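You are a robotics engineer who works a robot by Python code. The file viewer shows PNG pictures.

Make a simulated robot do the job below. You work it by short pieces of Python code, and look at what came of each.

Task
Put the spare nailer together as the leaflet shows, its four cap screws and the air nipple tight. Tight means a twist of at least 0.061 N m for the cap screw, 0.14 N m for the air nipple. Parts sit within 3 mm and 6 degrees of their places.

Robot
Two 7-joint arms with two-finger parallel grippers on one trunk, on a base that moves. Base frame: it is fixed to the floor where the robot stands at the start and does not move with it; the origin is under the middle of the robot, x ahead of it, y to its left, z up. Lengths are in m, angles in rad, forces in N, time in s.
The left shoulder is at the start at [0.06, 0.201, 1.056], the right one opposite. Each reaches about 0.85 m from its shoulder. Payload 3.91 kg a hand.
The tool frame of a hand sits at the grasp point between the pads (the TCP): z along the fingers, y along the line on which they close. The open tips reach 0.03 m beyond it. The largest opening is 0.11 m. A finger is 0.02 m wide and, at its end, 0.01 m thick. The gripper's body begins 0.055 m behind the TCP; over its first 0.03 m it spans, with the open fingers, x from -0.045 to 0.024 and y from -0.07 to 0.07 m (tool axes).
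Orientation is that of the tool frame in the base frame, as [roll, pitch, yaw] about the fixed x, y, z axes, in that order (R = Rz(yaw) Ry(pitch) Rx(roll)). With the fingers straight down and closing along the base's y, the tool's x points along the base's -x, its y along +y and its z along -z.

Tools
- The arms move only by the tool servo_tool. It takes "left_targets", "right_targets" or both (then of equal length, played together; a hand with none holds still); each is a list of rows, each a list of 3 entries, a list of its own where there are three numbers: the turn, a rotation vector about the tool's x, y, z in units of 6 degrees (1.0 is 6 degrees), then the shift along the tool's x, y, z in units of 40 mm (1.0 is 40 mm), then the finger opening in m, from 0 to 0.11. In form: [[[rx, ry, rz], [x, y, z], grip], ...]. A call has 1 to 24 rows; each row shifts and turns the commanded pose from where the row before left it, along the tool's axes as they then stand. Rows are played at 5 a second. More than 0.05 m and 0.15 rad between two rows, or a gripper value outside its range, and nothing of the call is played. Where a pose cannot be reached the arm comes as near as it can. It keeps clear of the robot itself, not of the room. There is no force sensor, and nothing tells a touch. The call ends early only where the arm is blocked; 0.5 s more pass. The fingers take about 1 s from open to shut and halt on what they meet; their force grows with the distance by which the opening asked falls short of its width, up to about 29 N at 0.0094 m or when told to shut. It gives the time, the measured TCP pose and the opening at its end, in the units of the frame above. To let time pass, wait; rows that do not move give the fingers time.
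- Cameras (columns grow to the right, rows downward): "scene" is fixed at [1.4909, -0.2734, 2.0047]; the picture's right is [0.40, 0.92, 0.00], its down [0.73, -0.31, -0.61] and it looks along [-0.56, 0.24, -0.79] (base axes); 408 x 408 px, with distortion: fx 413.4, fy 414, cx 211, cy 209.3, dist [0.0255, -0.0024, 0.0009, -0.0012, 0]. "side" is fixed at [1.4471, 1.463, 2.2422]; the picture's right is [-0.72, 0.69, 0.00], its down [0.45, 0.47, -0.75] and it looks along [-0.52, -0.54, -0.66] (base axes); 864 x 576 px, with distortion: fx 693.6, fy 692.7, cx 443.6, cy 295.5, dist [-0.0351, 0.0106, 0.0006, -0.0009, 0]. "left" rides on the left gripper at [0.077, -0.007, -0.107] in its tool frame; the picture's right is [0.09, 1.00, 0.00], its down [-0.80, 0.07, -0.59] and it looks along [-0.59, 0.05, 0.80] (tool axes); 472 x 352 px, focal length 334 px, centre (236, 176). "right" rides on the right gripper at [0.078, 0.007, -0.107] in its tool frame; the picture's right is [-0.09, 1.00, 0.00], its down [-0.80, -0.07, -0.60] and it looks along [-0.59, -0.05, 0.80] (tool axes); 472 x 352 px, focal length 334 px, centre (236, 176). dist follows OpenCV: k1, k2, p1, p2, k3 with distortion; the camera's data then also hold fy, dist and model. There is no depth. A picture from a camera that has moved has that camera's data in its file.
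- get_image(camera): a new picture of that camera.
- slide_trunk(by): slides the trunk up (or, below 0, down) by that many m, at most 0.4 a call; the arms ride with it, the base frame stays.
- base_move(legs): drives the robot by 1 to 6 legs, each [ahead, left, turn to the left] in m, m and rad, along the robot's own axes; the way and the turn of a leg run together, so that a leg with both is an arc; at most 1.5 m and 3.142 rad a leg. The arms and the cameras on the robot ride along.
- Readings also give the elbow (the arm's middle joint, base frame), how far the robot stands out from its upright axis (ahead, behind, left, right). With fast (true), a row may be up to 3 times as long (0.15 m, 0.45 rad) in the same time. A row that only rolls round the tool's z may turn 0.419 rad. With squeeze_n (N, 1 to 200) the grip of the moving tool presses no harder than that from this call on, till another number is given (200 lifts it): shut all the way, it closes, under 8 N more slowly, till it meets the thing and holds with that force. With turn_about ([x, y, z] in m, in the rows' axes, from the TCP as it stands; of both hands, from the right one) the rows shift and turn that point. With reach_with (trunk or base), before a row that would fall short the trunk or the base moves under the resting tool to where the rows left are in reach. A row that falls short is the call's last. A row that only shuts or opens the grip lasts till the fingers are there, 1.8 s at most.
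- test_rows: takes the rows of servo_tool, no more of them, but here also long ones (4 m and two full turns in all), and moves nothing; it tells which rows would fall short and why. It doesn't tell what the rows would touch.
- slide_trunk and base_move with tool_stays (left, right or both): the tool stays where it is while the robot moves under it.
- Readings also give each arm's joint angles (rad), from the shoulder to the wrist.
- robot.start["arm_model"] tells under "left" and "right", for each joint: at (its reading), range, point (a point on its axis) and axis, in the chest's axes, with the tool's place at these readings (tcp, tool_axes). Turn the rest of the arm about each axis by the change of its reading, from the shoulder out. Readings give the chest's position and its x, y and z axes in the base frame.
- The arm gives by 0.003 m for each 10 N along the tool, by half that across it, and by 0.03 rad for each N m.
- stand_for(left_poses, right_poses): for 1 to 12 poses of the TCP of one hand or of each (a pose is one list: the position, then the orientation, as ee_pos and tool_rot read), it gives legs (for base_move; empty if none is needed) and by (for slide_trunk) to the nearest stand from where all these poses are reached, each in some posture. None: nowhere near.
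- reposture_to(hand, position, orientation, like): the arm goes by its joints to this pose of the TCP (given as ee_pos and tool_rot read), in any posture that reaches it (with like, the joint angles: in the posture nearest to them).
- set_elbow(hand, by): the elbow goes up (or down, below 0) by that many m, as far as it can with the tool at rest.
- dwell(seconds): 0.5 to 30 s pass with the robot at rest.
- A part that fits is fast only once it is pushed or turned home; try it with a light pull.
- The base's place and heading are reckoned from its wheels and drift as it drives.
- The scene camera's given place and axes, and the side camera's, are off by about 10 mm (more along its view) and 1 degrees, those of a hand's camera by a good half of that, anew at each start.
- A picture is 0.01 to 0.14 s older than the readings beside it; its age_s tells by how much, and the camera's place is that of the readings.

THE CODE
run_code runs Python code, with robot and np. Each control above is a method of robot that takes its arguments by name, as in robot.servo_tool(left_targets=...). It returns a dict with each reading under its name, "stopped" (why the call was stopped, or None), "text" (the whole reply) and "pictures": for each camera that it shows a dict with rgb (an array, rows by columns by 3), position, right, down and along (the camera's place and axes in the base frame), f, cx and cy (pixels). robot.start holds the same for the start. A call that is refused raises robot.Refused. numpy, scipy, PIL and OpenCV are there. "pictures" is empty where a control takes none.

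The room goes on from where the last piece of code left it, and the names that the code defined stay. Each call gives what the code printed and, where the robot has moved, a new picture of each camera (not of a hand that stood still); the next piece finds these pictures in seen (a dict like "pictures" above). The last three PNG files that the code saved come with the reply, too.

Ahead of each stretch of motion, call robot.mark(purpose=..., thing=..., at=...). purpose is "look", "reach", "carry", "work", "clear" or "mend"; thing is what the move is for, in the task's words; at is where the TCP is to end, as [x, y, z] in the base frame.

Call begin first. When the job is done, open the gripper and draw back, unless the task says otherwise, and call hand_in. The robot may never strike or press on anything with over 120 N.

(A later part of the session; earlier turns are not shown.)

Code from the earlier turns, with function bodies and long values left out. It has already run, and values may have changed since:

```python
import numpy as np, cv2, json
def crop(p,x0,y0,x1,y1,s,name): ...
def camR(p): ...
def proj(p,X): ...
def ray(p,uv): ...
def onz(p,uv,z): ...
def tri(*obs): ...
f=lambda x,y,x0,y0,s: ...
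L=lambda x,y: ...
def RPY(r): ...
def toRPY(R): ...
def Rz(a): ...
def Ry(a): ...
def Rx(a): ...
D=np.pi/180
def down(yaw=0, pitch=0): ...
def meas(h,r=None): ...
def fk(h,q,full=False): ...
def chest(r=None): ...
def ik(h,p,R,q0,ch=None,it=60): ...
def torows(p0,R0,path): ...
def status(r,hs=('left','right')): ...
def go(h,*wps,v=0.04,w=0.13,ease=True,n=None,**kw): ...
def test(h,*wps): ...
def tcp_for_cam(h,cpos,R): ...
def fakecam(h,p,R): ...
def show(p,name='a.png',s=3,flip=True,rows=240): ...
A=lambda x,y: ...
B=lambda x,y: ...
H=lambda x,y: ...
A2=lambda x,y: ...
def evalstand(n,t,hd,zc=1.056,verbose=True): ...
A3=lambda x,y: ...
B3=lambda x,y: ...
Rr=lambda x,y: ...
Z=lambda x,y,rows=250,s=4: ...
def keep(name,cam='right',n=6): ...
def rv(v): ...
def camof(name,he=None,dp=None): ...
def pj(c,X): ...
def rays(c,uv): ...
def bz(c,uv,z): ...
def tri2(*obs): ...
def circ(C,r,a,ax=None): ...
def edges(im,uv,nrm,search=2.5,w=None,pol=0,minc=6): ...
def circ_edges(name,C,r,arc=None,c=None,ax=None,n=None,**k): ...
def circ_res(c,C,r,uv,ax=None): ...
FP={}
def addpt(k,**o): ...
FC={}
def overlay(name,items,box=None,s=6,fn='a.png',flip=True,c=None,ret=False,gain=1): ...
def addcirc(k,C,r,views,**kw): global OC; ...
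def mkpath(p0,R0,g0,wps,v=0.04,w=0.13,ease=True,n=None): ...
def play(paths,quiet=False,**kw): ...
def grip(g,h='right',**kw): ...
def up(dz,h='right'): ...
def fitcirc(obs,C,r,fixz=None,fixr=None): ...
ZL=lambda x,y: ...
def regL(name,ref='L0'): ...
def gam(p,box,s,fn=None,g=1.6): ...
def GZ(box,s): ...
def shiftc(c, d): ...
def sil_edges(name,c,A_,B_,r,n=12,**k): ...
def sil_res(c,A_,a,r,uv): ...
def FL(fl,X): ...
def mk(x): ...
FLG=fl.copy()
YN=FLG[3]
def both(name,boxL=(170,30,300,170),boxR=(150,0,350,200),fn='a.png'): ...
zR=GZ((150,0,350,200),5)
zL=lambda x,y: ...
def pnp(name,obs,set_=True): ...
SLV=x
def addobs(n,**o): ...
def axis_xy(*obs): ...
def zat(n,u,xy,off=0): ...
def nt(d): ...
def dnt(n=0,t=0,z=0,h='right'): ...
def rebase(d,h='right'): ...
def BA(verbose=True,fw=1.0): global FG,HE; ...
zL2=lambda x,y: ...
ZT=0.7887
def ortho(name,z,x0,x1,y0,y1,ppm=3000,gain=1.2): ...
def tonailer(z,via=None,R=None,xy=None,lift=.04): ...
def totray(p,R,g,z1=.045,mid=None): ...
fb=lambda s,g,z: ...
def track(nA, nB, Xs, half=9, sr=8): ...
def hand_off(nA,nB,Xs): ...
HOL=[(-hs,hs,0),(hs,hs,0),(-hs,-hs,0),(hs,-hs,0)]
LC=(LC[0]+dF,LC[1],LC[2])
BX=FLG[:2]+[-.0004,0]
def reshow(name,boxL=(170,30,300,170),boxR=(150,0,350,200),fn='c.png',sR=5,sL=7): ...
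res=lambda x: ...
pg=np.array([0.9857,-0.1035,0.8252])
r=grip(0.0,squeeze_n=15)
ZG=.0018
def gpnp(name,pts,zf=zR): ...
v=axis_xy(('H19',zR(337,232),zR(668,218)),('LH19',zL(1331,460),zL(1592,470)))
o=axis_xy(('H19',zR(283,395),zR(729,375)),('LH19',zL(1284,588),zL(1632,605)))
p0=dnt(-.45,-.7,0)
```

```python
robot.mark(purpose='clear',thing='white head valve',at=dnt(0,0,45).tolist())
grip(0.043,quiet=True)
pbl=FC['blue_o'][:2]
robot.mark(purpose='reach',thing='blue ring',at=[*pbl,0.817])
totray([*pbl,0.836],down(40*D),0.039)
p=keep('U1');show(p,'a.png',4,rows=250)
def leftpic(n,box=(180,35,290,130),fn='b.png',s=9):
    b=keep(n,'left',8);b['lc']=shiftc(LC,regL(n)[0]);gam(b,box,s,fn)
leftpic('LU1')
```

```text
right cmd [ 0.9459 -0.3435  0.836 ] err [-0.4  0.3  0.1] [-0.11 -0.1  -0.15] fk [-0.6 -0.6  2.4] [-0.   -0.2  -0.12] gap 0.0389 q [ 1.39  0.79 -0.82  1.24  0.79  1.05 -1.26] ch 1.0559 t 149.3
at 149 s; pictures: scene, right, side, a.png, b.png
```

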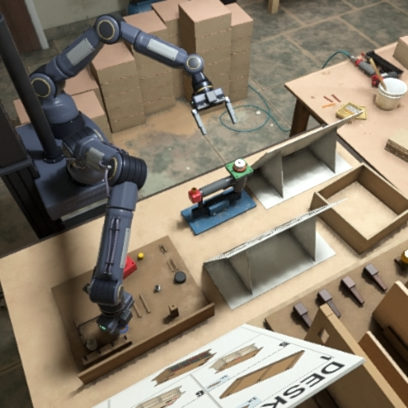

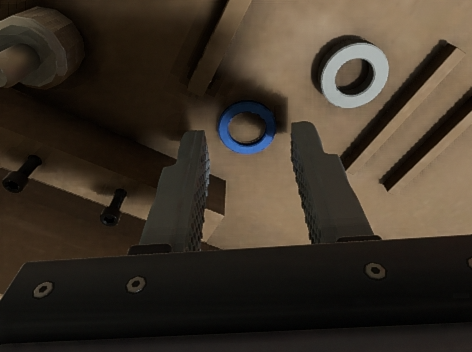

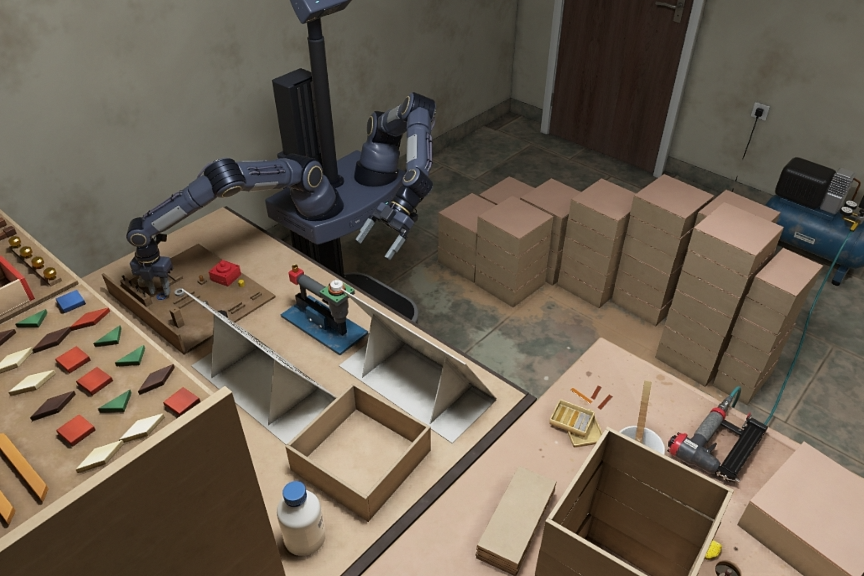

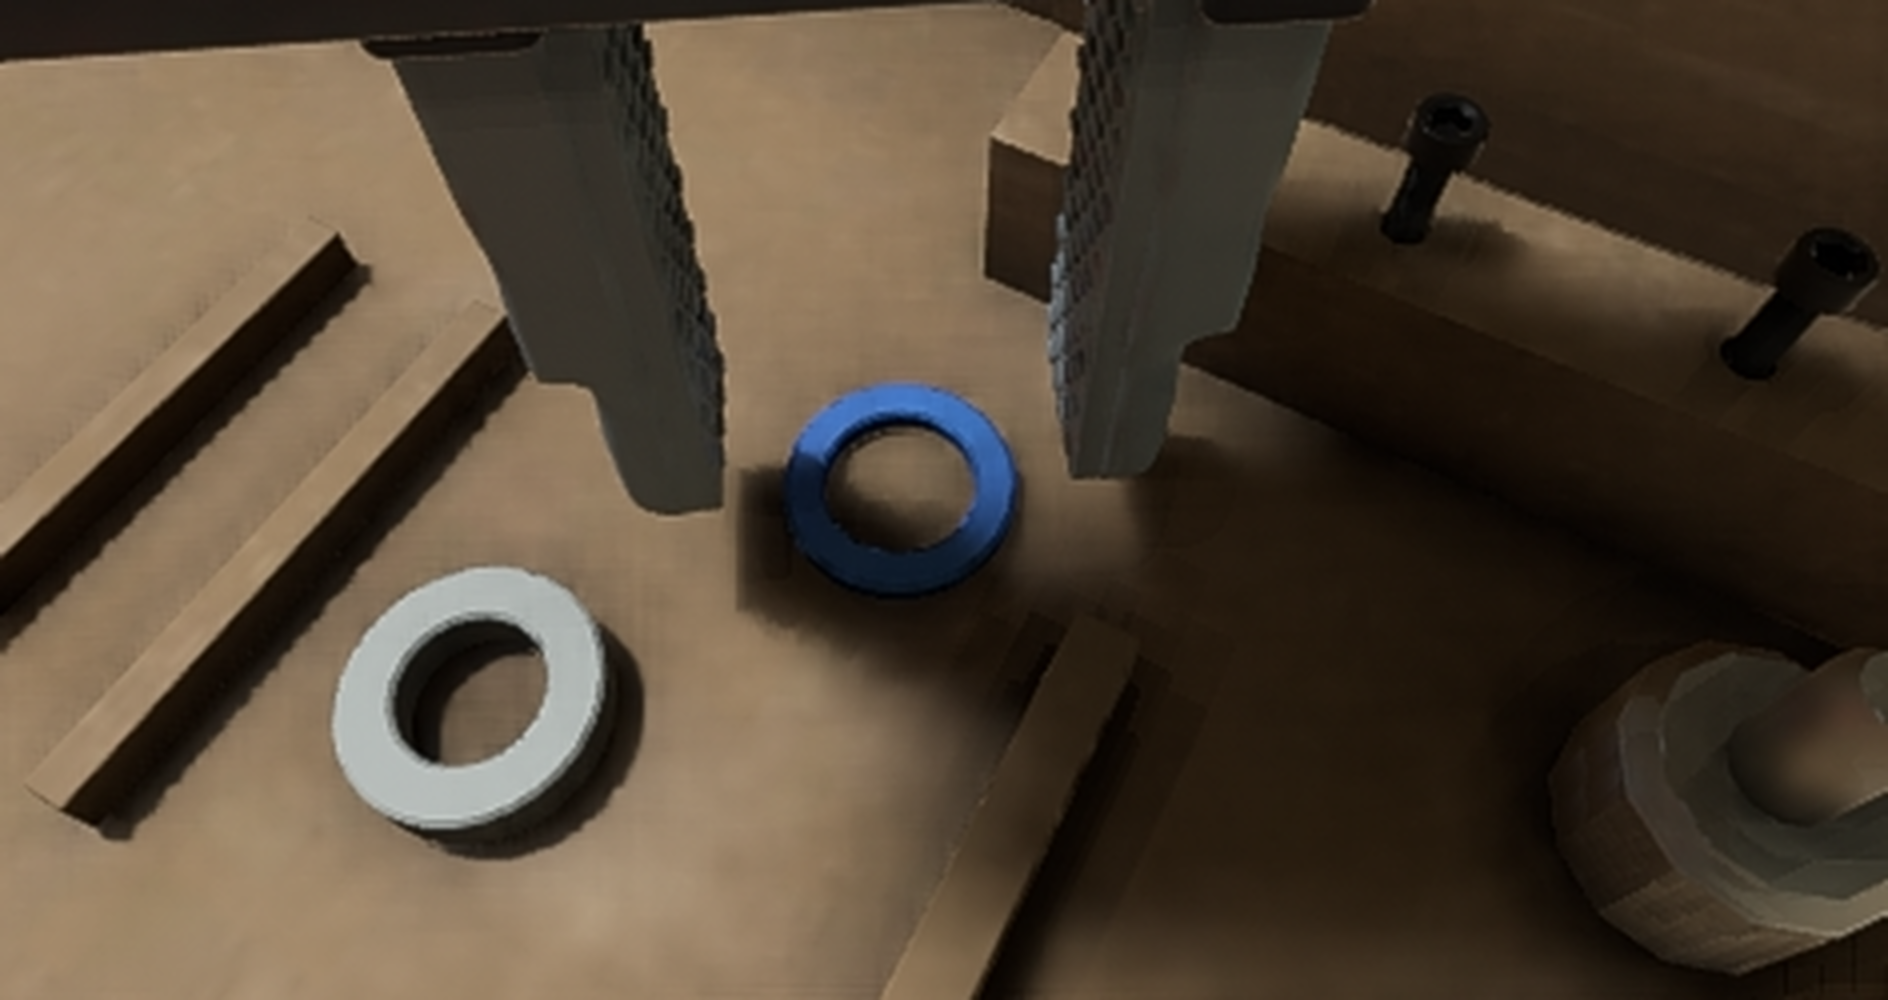

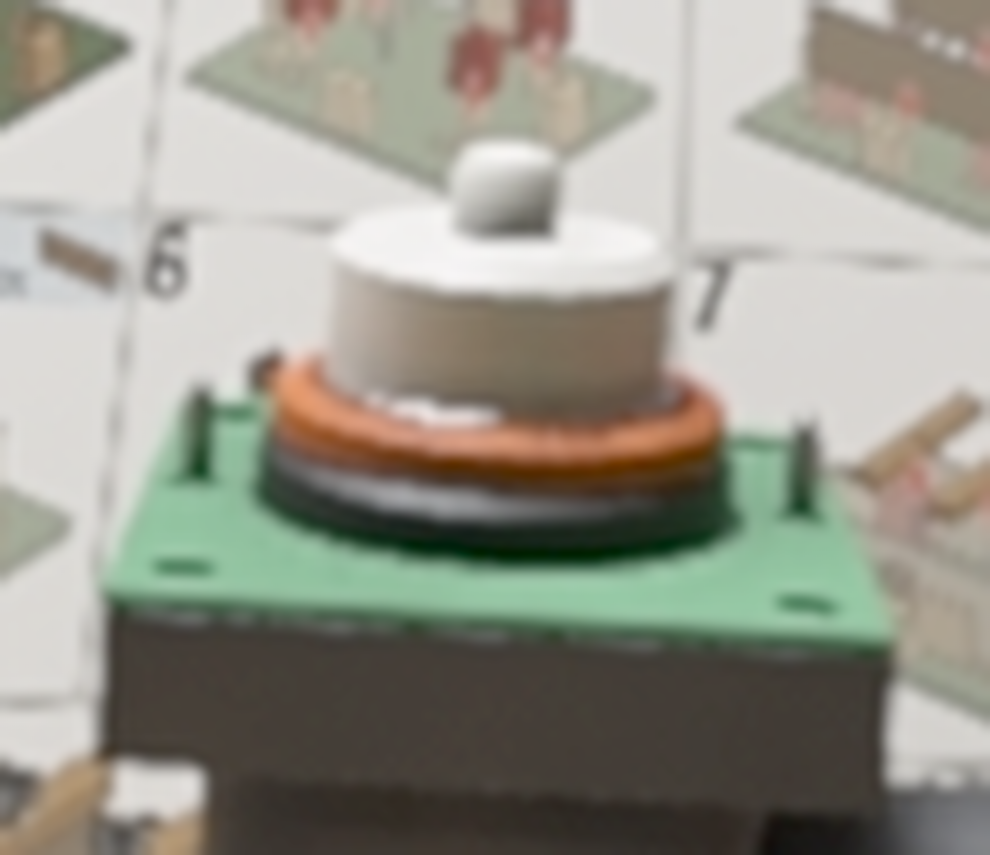

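```python
c=camof('U1');C=bz(c,np.array(Z(901,487)),ZT+.002)
x,e=fitcirc([(c,circ_edges('U1',C,.0148,search=2,w=(-1,0,1),pol=-1,arc=(-120,120)))],C,.0148,fixz=ZT+.002);print(x,e)
zU=GZ((180,35,290,130),9);ZV=zat('LU1',zU(500,252),FLG);print('valve top',ZV,'stub top',zat('LU1',zU(507,148),FLG))
pg=np.array([x[0],x[1],0.8168])
go('right',(pg+[0,0,.006],None),(pg,None),v=[.008,.003])
r=grip(0.0,squeeze_n=15);p=keep('U2');gam(p,(170,80,330,200),5,'b.png',g=1.4)
if abs(r['right_finger_gap']-.029)<.002:
    robot.mark(purpose='carry',thing='blue ring',at=[*BX,ZV+.03])
    tonailer(ZV+.03+.0125,via=[([0.84,-0.22,0.985],down(55*D))],lift=.06)
    both('H21')
```

```text
[ 0.9461 -0.3438  0.7907  0.015 ] 0.09945520289122929
valve top 0.990091720449652 stub top 1.0004673628447815
right cmd [ 0.9461 -0.3438  0.8168] err [ 0.2 -0.   2.6] [-0.12 -0.18 -0.03] fk [-1.3  0.4  3.4] [-0.04 -0.11  0.02] gap 0.0383 q [ 1.4   0.83 -0.8   1.24  0.81  1.02 -1.27] ch 1.0560 t 150.4 
right cmd [ 0.9461 -0.3438  0.8168] err [0.1 0.5 2.5] [-0.1   0.07  0.08] fk [-1.1 -0.1  3.8] [-0.03  0.06  0.  ] gap 0.0285 q [ 1.4   0.83 -0.8   1.23  0.81  1.03 -1.27] ch 1.0554 t 151.6 
right cmd [0.6331 0.188  1.0326] err [2.4 0.1 0.9] [ 0.14 -0.19 -0.4 ] fk [ 2.5 -1.6  2.8] [ 0.27 -0.27 -0.5 ] gap 0.0285 q [ 0.09  0.56 -0.57  1.15 -0.01  1.31 -0.55] ch 1.0555 t 157.4 
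left shift [-0.4105  0.4919]
at 157 s; pictures: scene, right, side, b.png, a.png
```

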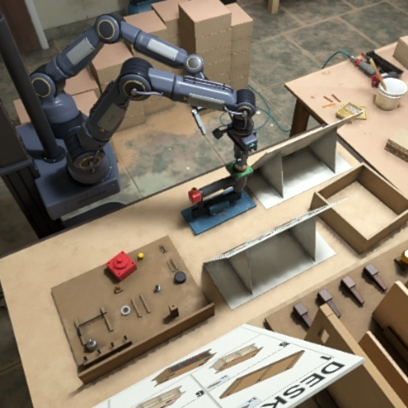

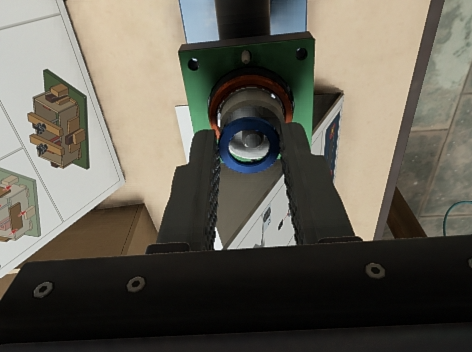

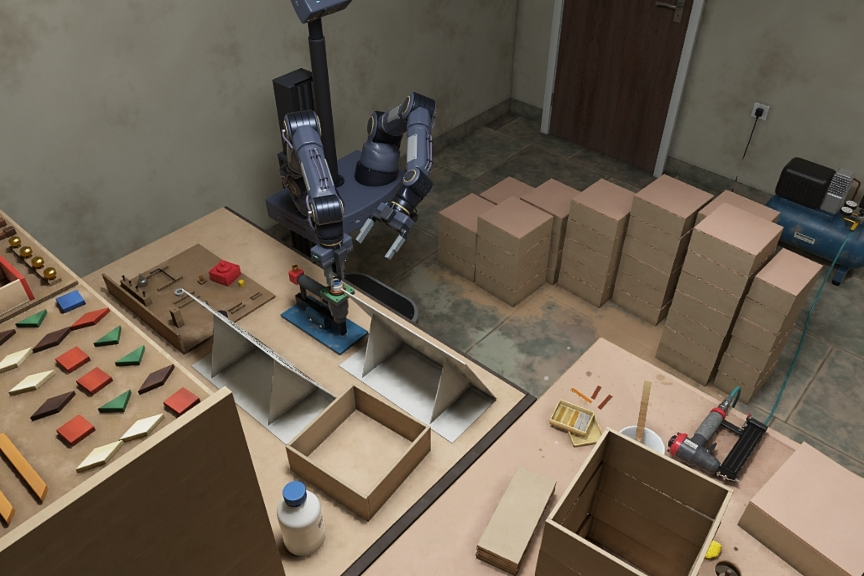

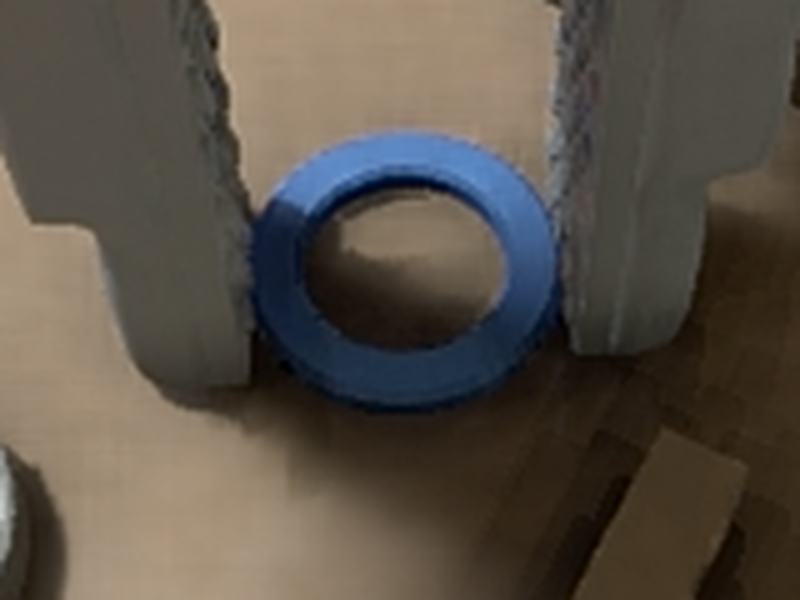

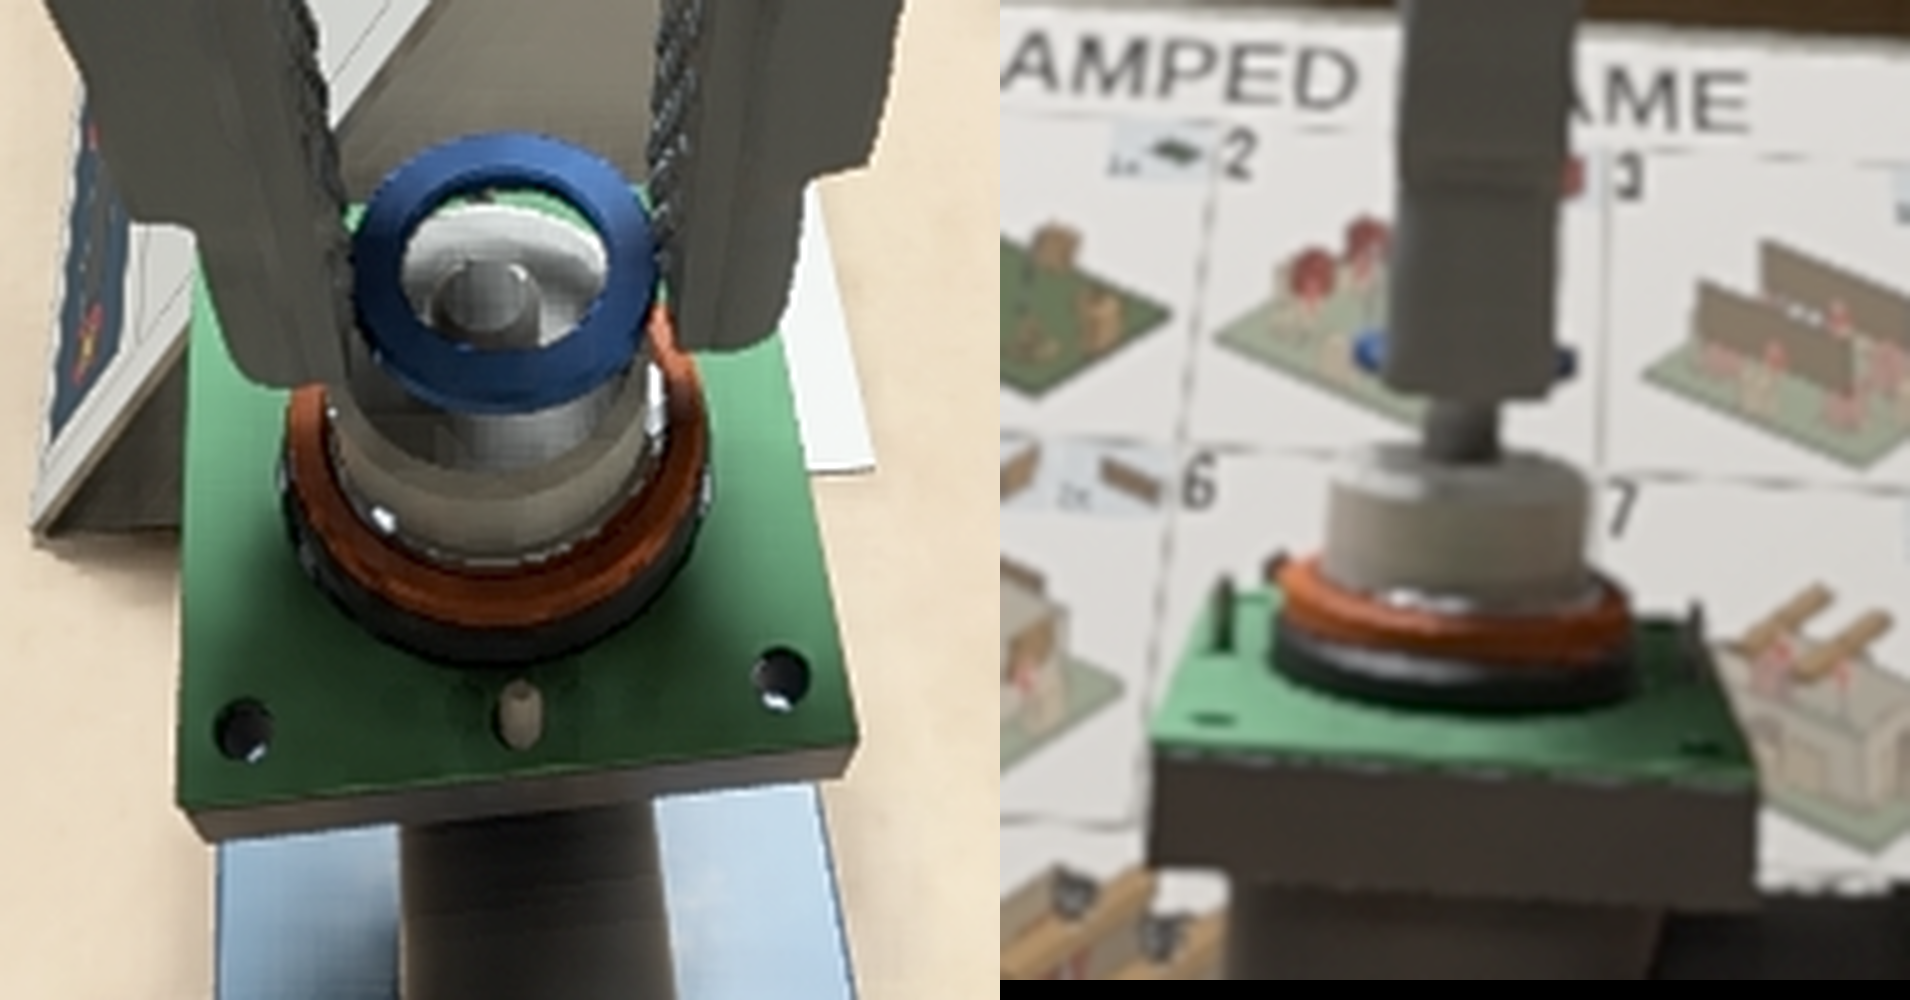

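```python
gpnp('H21',[(HOL[2],(244,729)),(HOL[3],(780,677)),((-.035,-.035,0),(177,802)),((.035,-.035,0),(859,738))])
v=axis_xy(('H21',zR(353,277),zR(657,265)),('LH21',zL(1354,352),zL(1577,362)));o=axis_xy(('H21',zR(435,315),zR(539,310)),('LH21',zL(1424,430),zL(1500,434)))
zt=zat('LH21',zL(1470,396),v,-.02);print(nt(v-FLG[:2]),nt(o-FLG[:2]),'tips',zt);STB=o
d=nt(o-v);p0=dnt(d[0],d[1],0)
go('right',(p0+[0,0,-.004],None),(p0+[0,0,ZV-zt+.0003],None),v=[.003,.003])
both('H22')
```

```text
H21 hand offset mm [2.32 0.85 1.3 ] deg [ 0.01 -0.02  0.07] res [-0.5  0.4 -0.   0.1  0.4 -0.5  0.1  0. ]
[1.82 1.03] [-0.18  0.86] tips 1.0028880550929076
right cmd [0.6311 0.1876 1.0201] err [1.2 0.9 2.5] [ 0.26 -0.23 -0.4 ] fk [0.4 0.1 4.8] [ 0.51 -0.26 -0.38] gap 0.0285 q [ 0.08  0.57 -0.56  1.18 -0.01  1.27 -0.54] ch 1.0556 t 159.0 
left shift [-0.2693  0.3919]
at 159 s; pictures: scene, right, side, a.png
```

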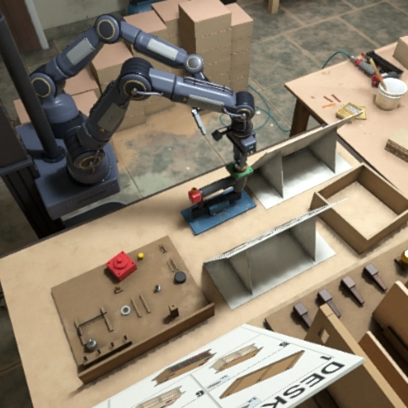

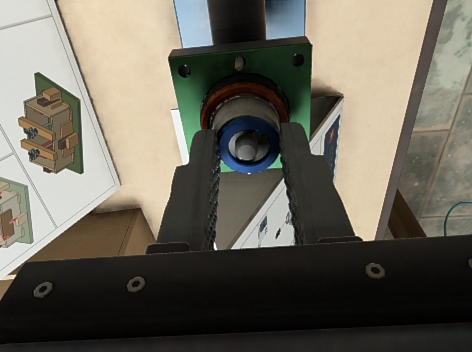

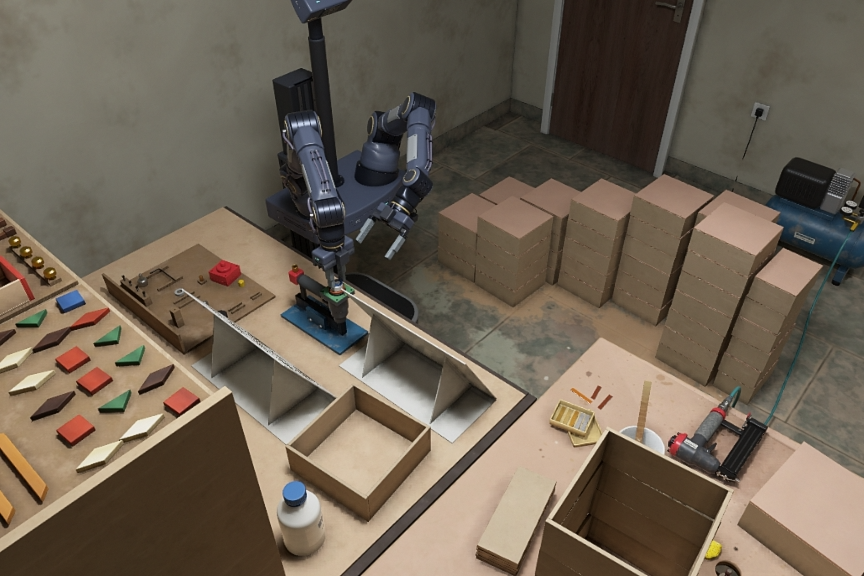

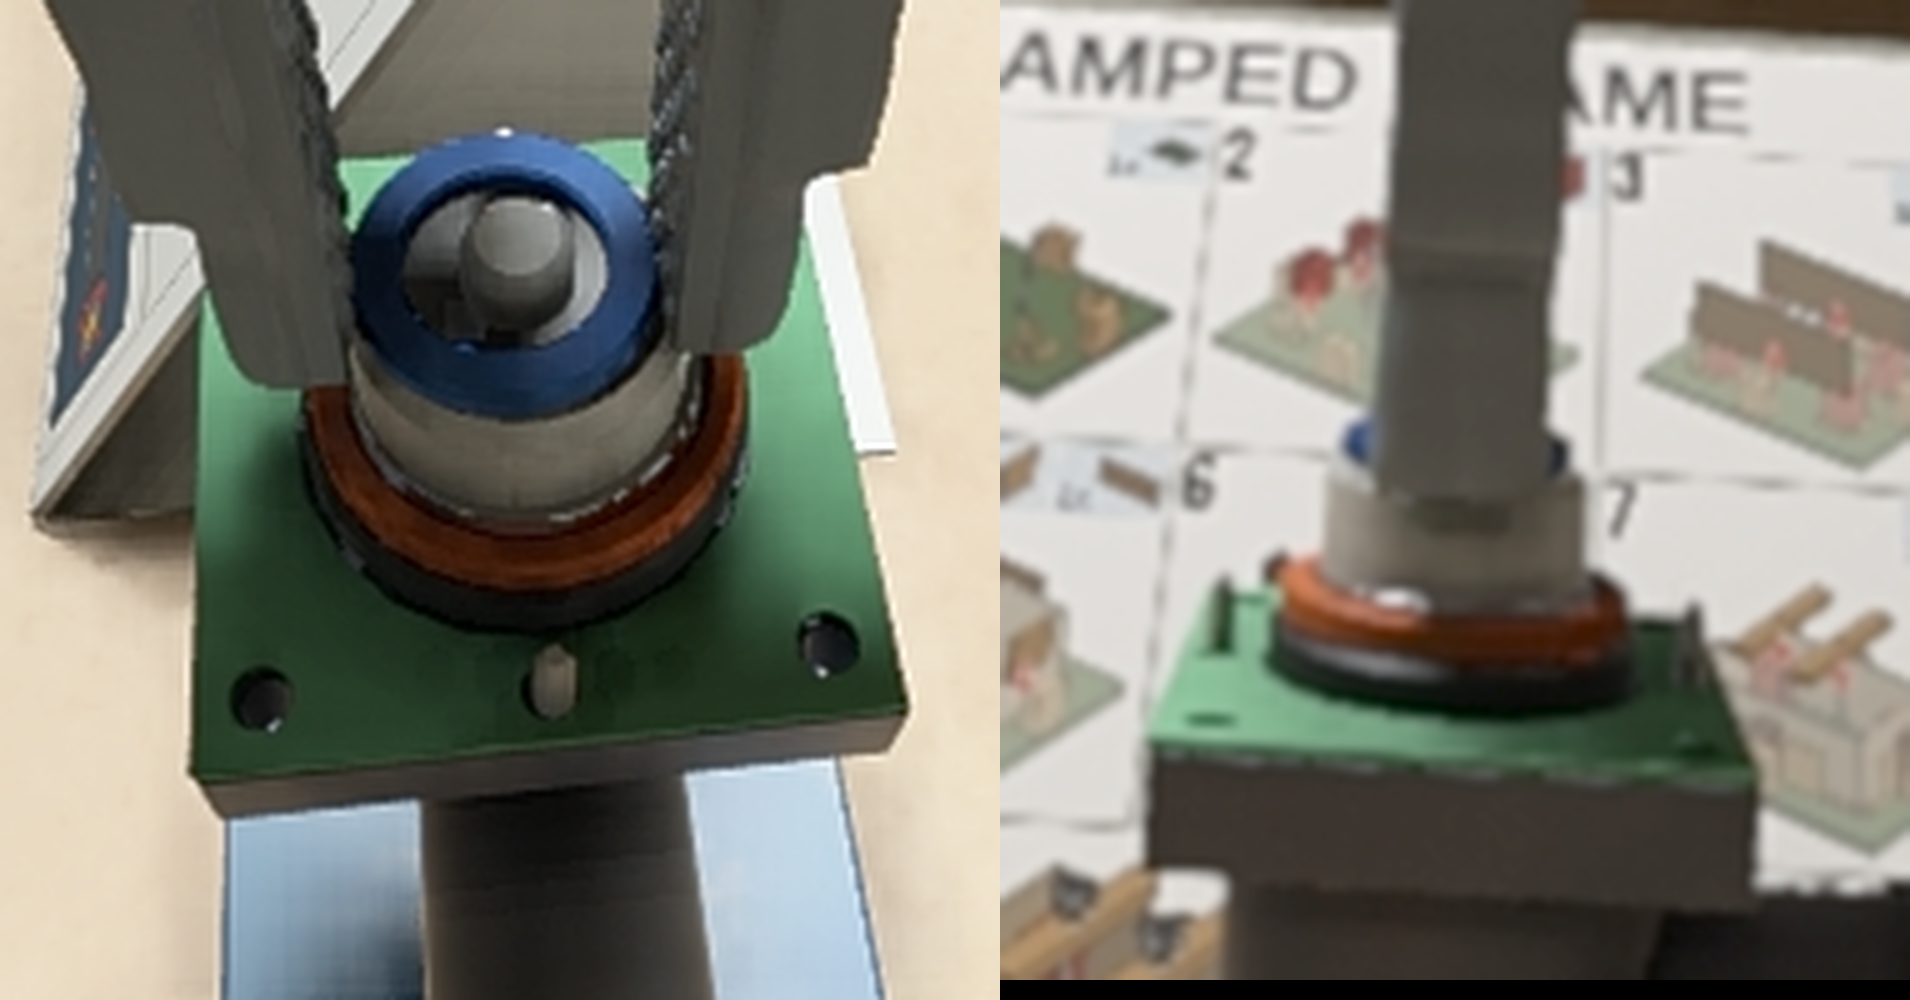

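```python
go('right',(dnt(1.1,-.4,0),None),n=2)
both('H23')
```

```text
right cmd [0.6322 0.1873 1.0201] err [0.3 1.5 2.6] [ 0.25 -0.18 -0.4 ] fk [-0.   0.   4.4] [ 0.34 -0.15 -0.42] gap 0.0285 q [ 0.09  0.57 -0.56  1.18 -0.    1.28 -0.54] ch 1.0555 t 159.4 
left shift [-0.5018  0.7752]
at 159 s; pictures: scene, side, a.png
```

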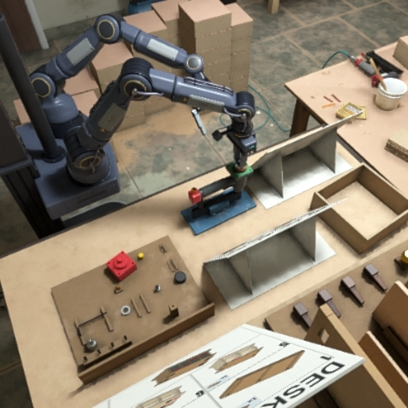

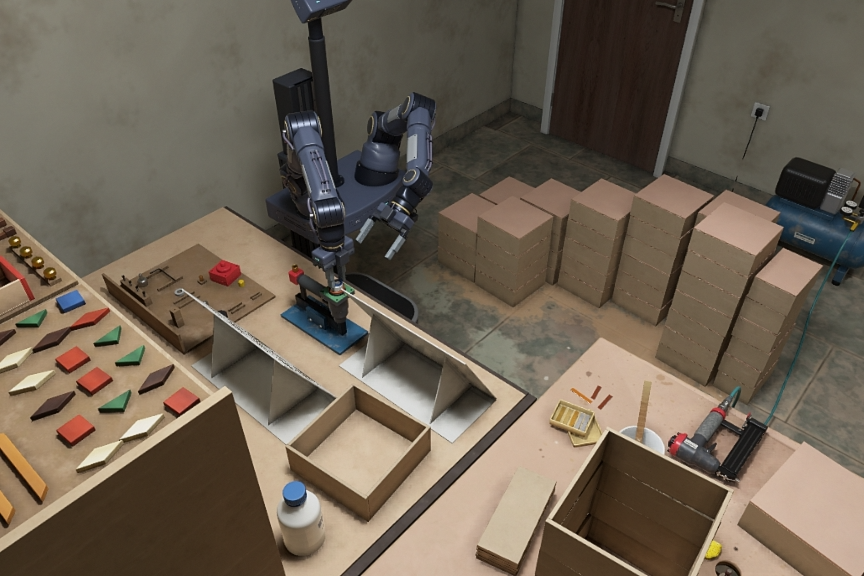

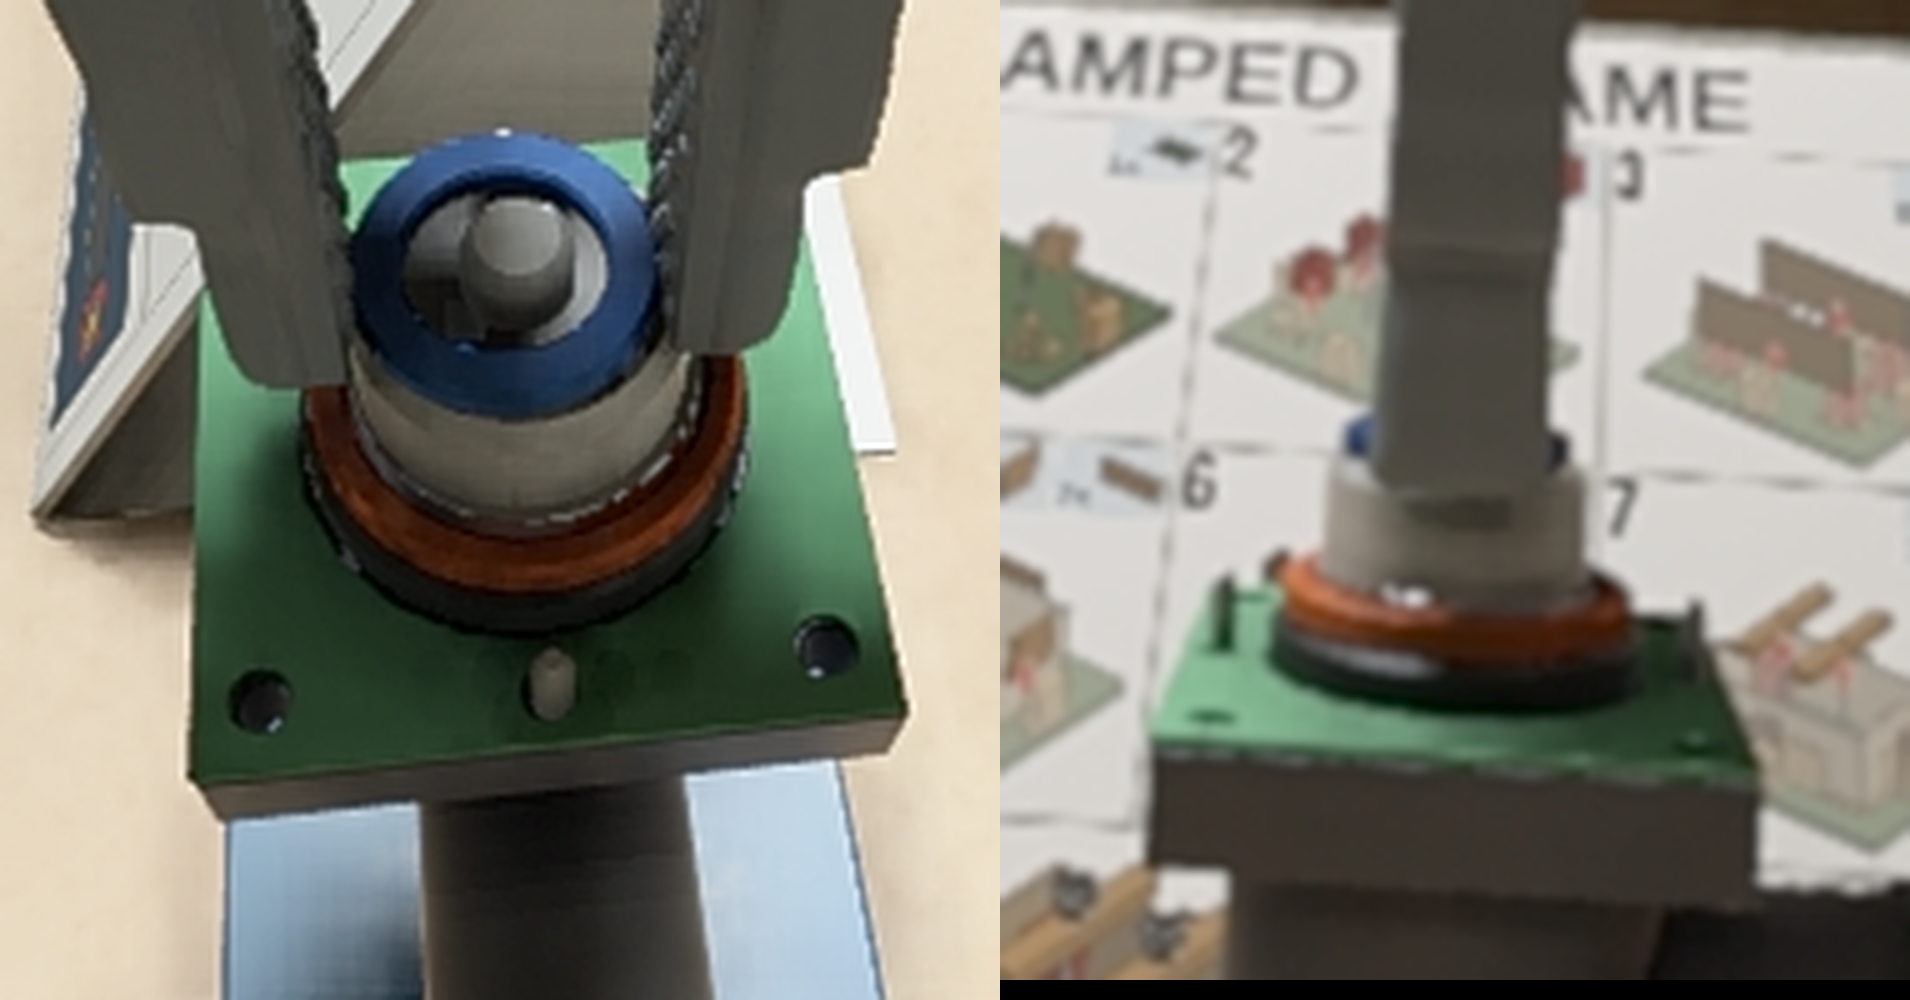

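```python
go('right',(dnt(0,0,2.0),None),n=2)
both('H24')
```

```text
right cmd [0.6322 0.1873 1.0221] err [0.2 1.6 0.8] [ 0.14 -0.19 -0.4 ] fk [ 0.6 -1.1  3.2] [ 0.35 -0.17 -0.35] gap 0.0285 q [ 0.09  0.56 -0.56  1.18 -0.01  1.28 -0.55] ch 1.0554 t 160.1 
left shift [-0.6235  0.7099]
at 160 s; pictures: scene, side, a.png
```

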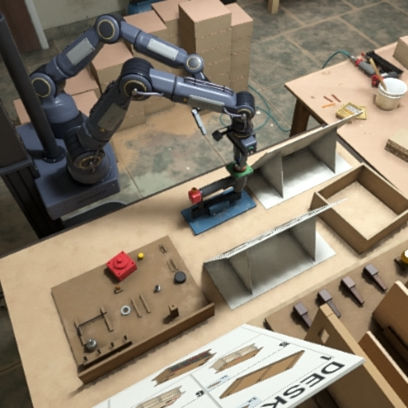

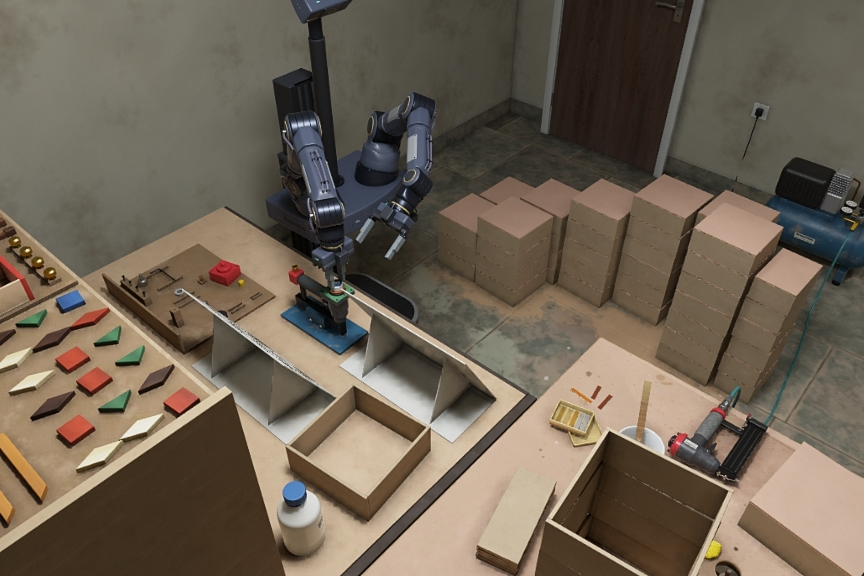

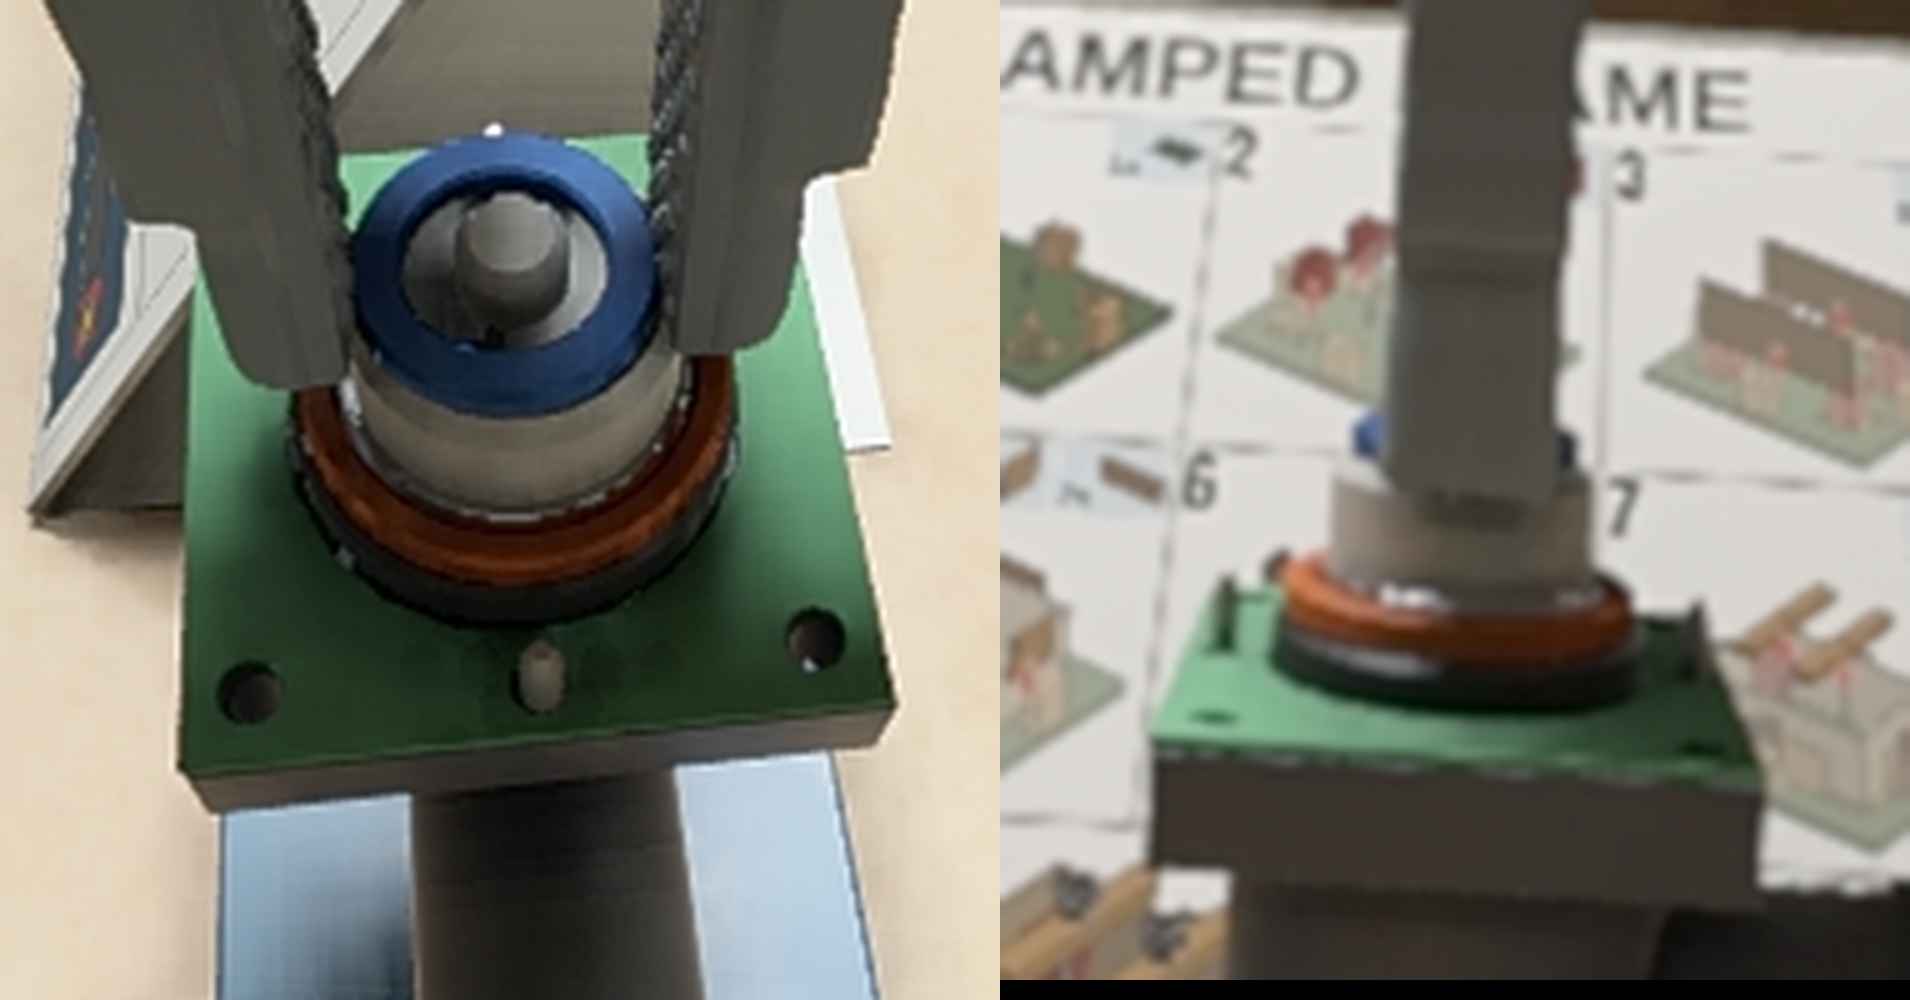

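```python
robot.mark(purpose='clear',thing='blue ring',at=dnt(0,0,45).tolist())
grip(0.037,quiet=True)
print(FP['spr'])
psp=np.array([0.8635,-0.2058])
robot.mark(purpose='reach',thing='spring',at=[*psp,0.83])
totray([*psp,0.86],down(20*D),0.03)
p=keep('S1');gam(p,(150,40,350,200),6,'a.png',g=1.3)
leftpic('LS1')
```

```text
[ 0.8664 -0.2058  0.8042]
right cmd [ 0.8635 -0.2058  0.86  ] err [-1.   1.6  0.4] [-0.01 -0.07  0.2 ] fk [-1.4  0.9  0.6] [ 0.02 -0.15  0.16] gap 0.0307 q [ 0.93  0.56 -0.85  1.62  0.6   0.83 -0.62] ch 1.0552 t 165.4
at 165 s; pictures: scene, right, side, a.png, b.png
```

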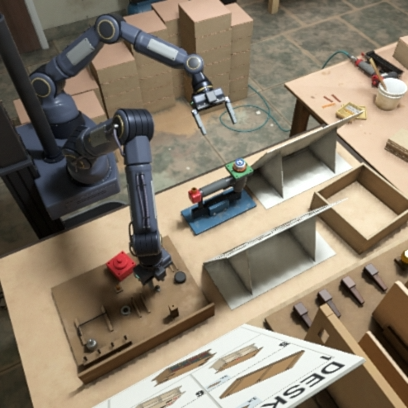

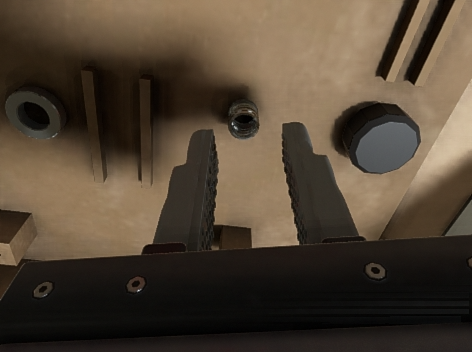

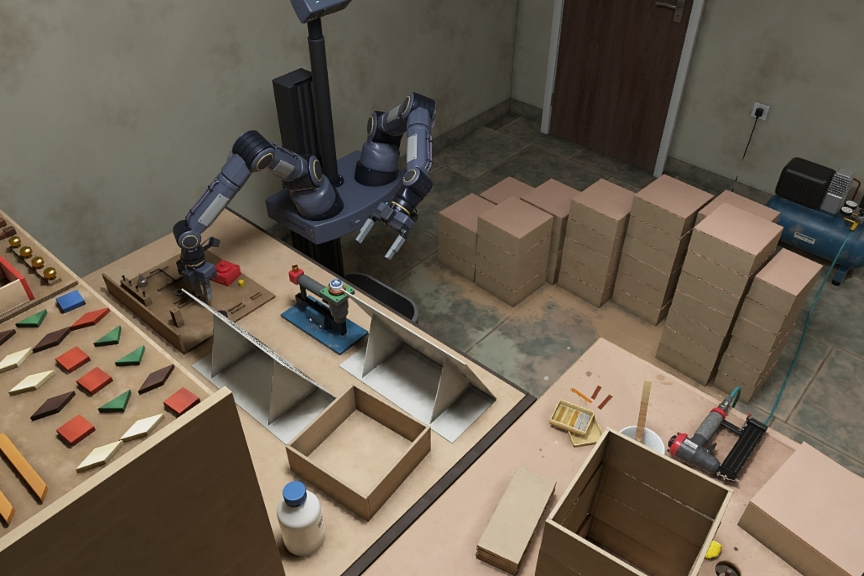

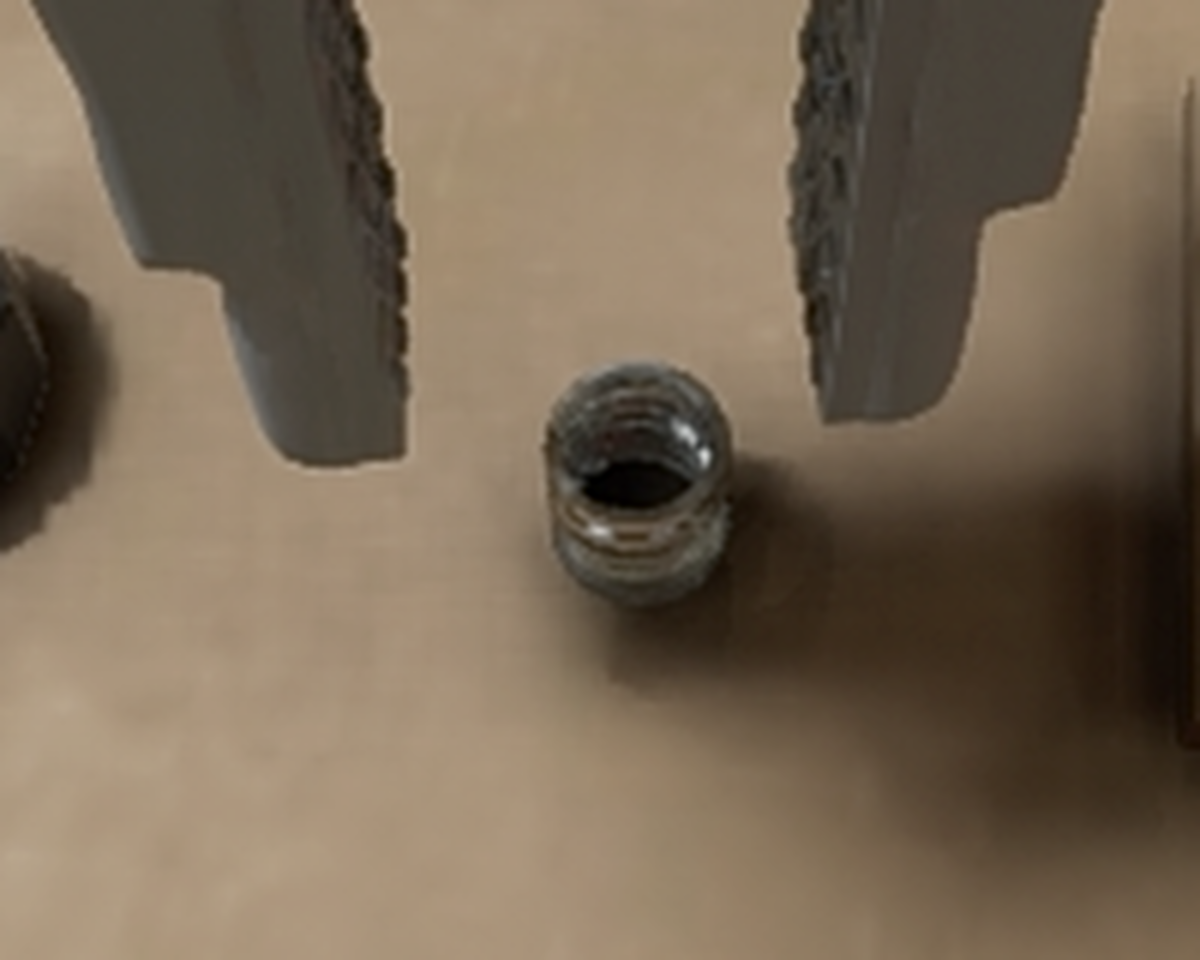

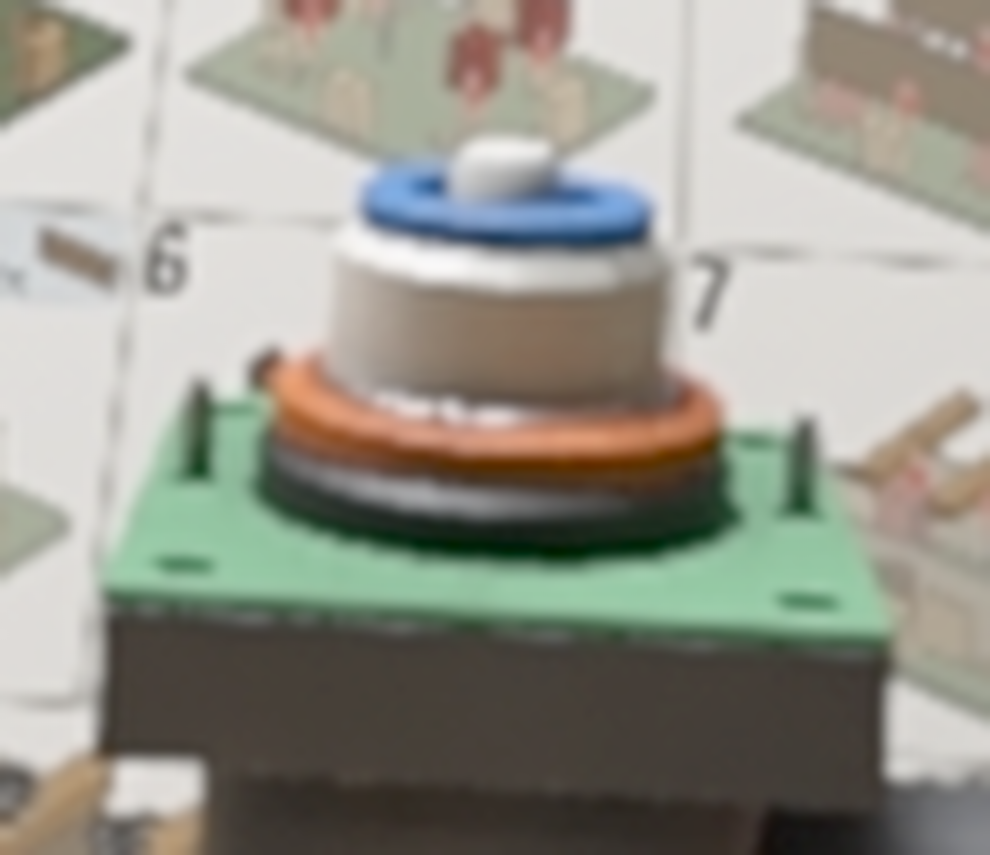

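```python
zS=GZ((150,40,350,200),6)
def standing(n,uL,uR,unear,ufar,z0=ZT):
    c=camof(n);az=[np.arctan2(*rays(c,u)[0][[1,0]]) for u in(uL,uR)];m=np.mean(az);ha=abs(az[0]-az[1])/2
    dn=np.linalg.norm((bz(c,unear,z0)-c[0])[:2]);d=dn/(1-np.sin(ha));xy=c[0][:2]+d*np.array([np.cos(m),np.sin(m)]);r=d*np.sin(ha)
    return xy,r,zat(n,ufar,xy,r)
print(standing('S1',zS(543,460),zS(733,455),zS(640,606),zS(640,361)))
print(standing('T5',np.array(Z(681,890)),np.array(Z(823,900)),np.array(Z(765,980)),np.array(Z(745,815))))
print(standing('T2',np.array(Z(668,548)),np.array(Z(741,545)),np.array(Z(713,598)),np.array(Z(701,508))))
```

```text
(array([ 0.8669, -0.207 ]), np.float64(0.008693429361473302), np.float64(0.8049435238613553))
(array([ 0.8667, -0.2059]), np.float64(0.007619294774628374), np.float64(0.8062792761222959))
(array([ 0.8666, -0.2057]), np.float64(0.00862233713718982), np.float64(0.80423472770231))
at 165 s; pictures: none, as the robot has not moved
```

```python
pg=np.array([0.8668,-0.2068,0.8268])
go('right',(pg+[0,0,.012],None),(pg,None),v=[.014,.006],quiet=True)
r=grip(0.0,squeeze_n=10);p=keep('S2');gam(p,(170,80,330,200),5,'b.png',g=1.4)
BX=FLG[:2]+[-.001,-.0002]
if abs(r['right_finger_gap']-.0165)<.002:
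    robot.mark(purpose='carry',thing='spring',at=[*BX,ZV+.039])
    tonailer(1.0005+.039+.003,via=[([0.80,-0.15,0.99],down(45*D))],lift=.05)
    both('H25')
```

```text
right cmd [ 0.8668 -0.2068  0.8268] err [ 0.5 -0.2 -0.3] [-0.03 -0.19 -0.49] fk [-0.1 -1.2  1.3] [ 0.06 -0.16 -0.41] gap 0.0169 q [ 1.    0.64 -0.79  1.6   0.65  0.78 -0.65] ch 1.0552 t 168.6 
right cmd [0.6325 0.1878 1.0425] err [0.7 2.6 0. ] [ 0.12 -0.02 -0.35] fk [1.2 0.  2.5] [ 0.19 -0.05 -0.34] gap 0.0169 q [ 0.09  0.55 -0.55  1.13 -0.02  1.34 -0.54] ch 1.0563 t 172.9 
left shift [-0.5163  0.5744]
at 173 s; pictures: scene, right, side, b.png, a.png
```

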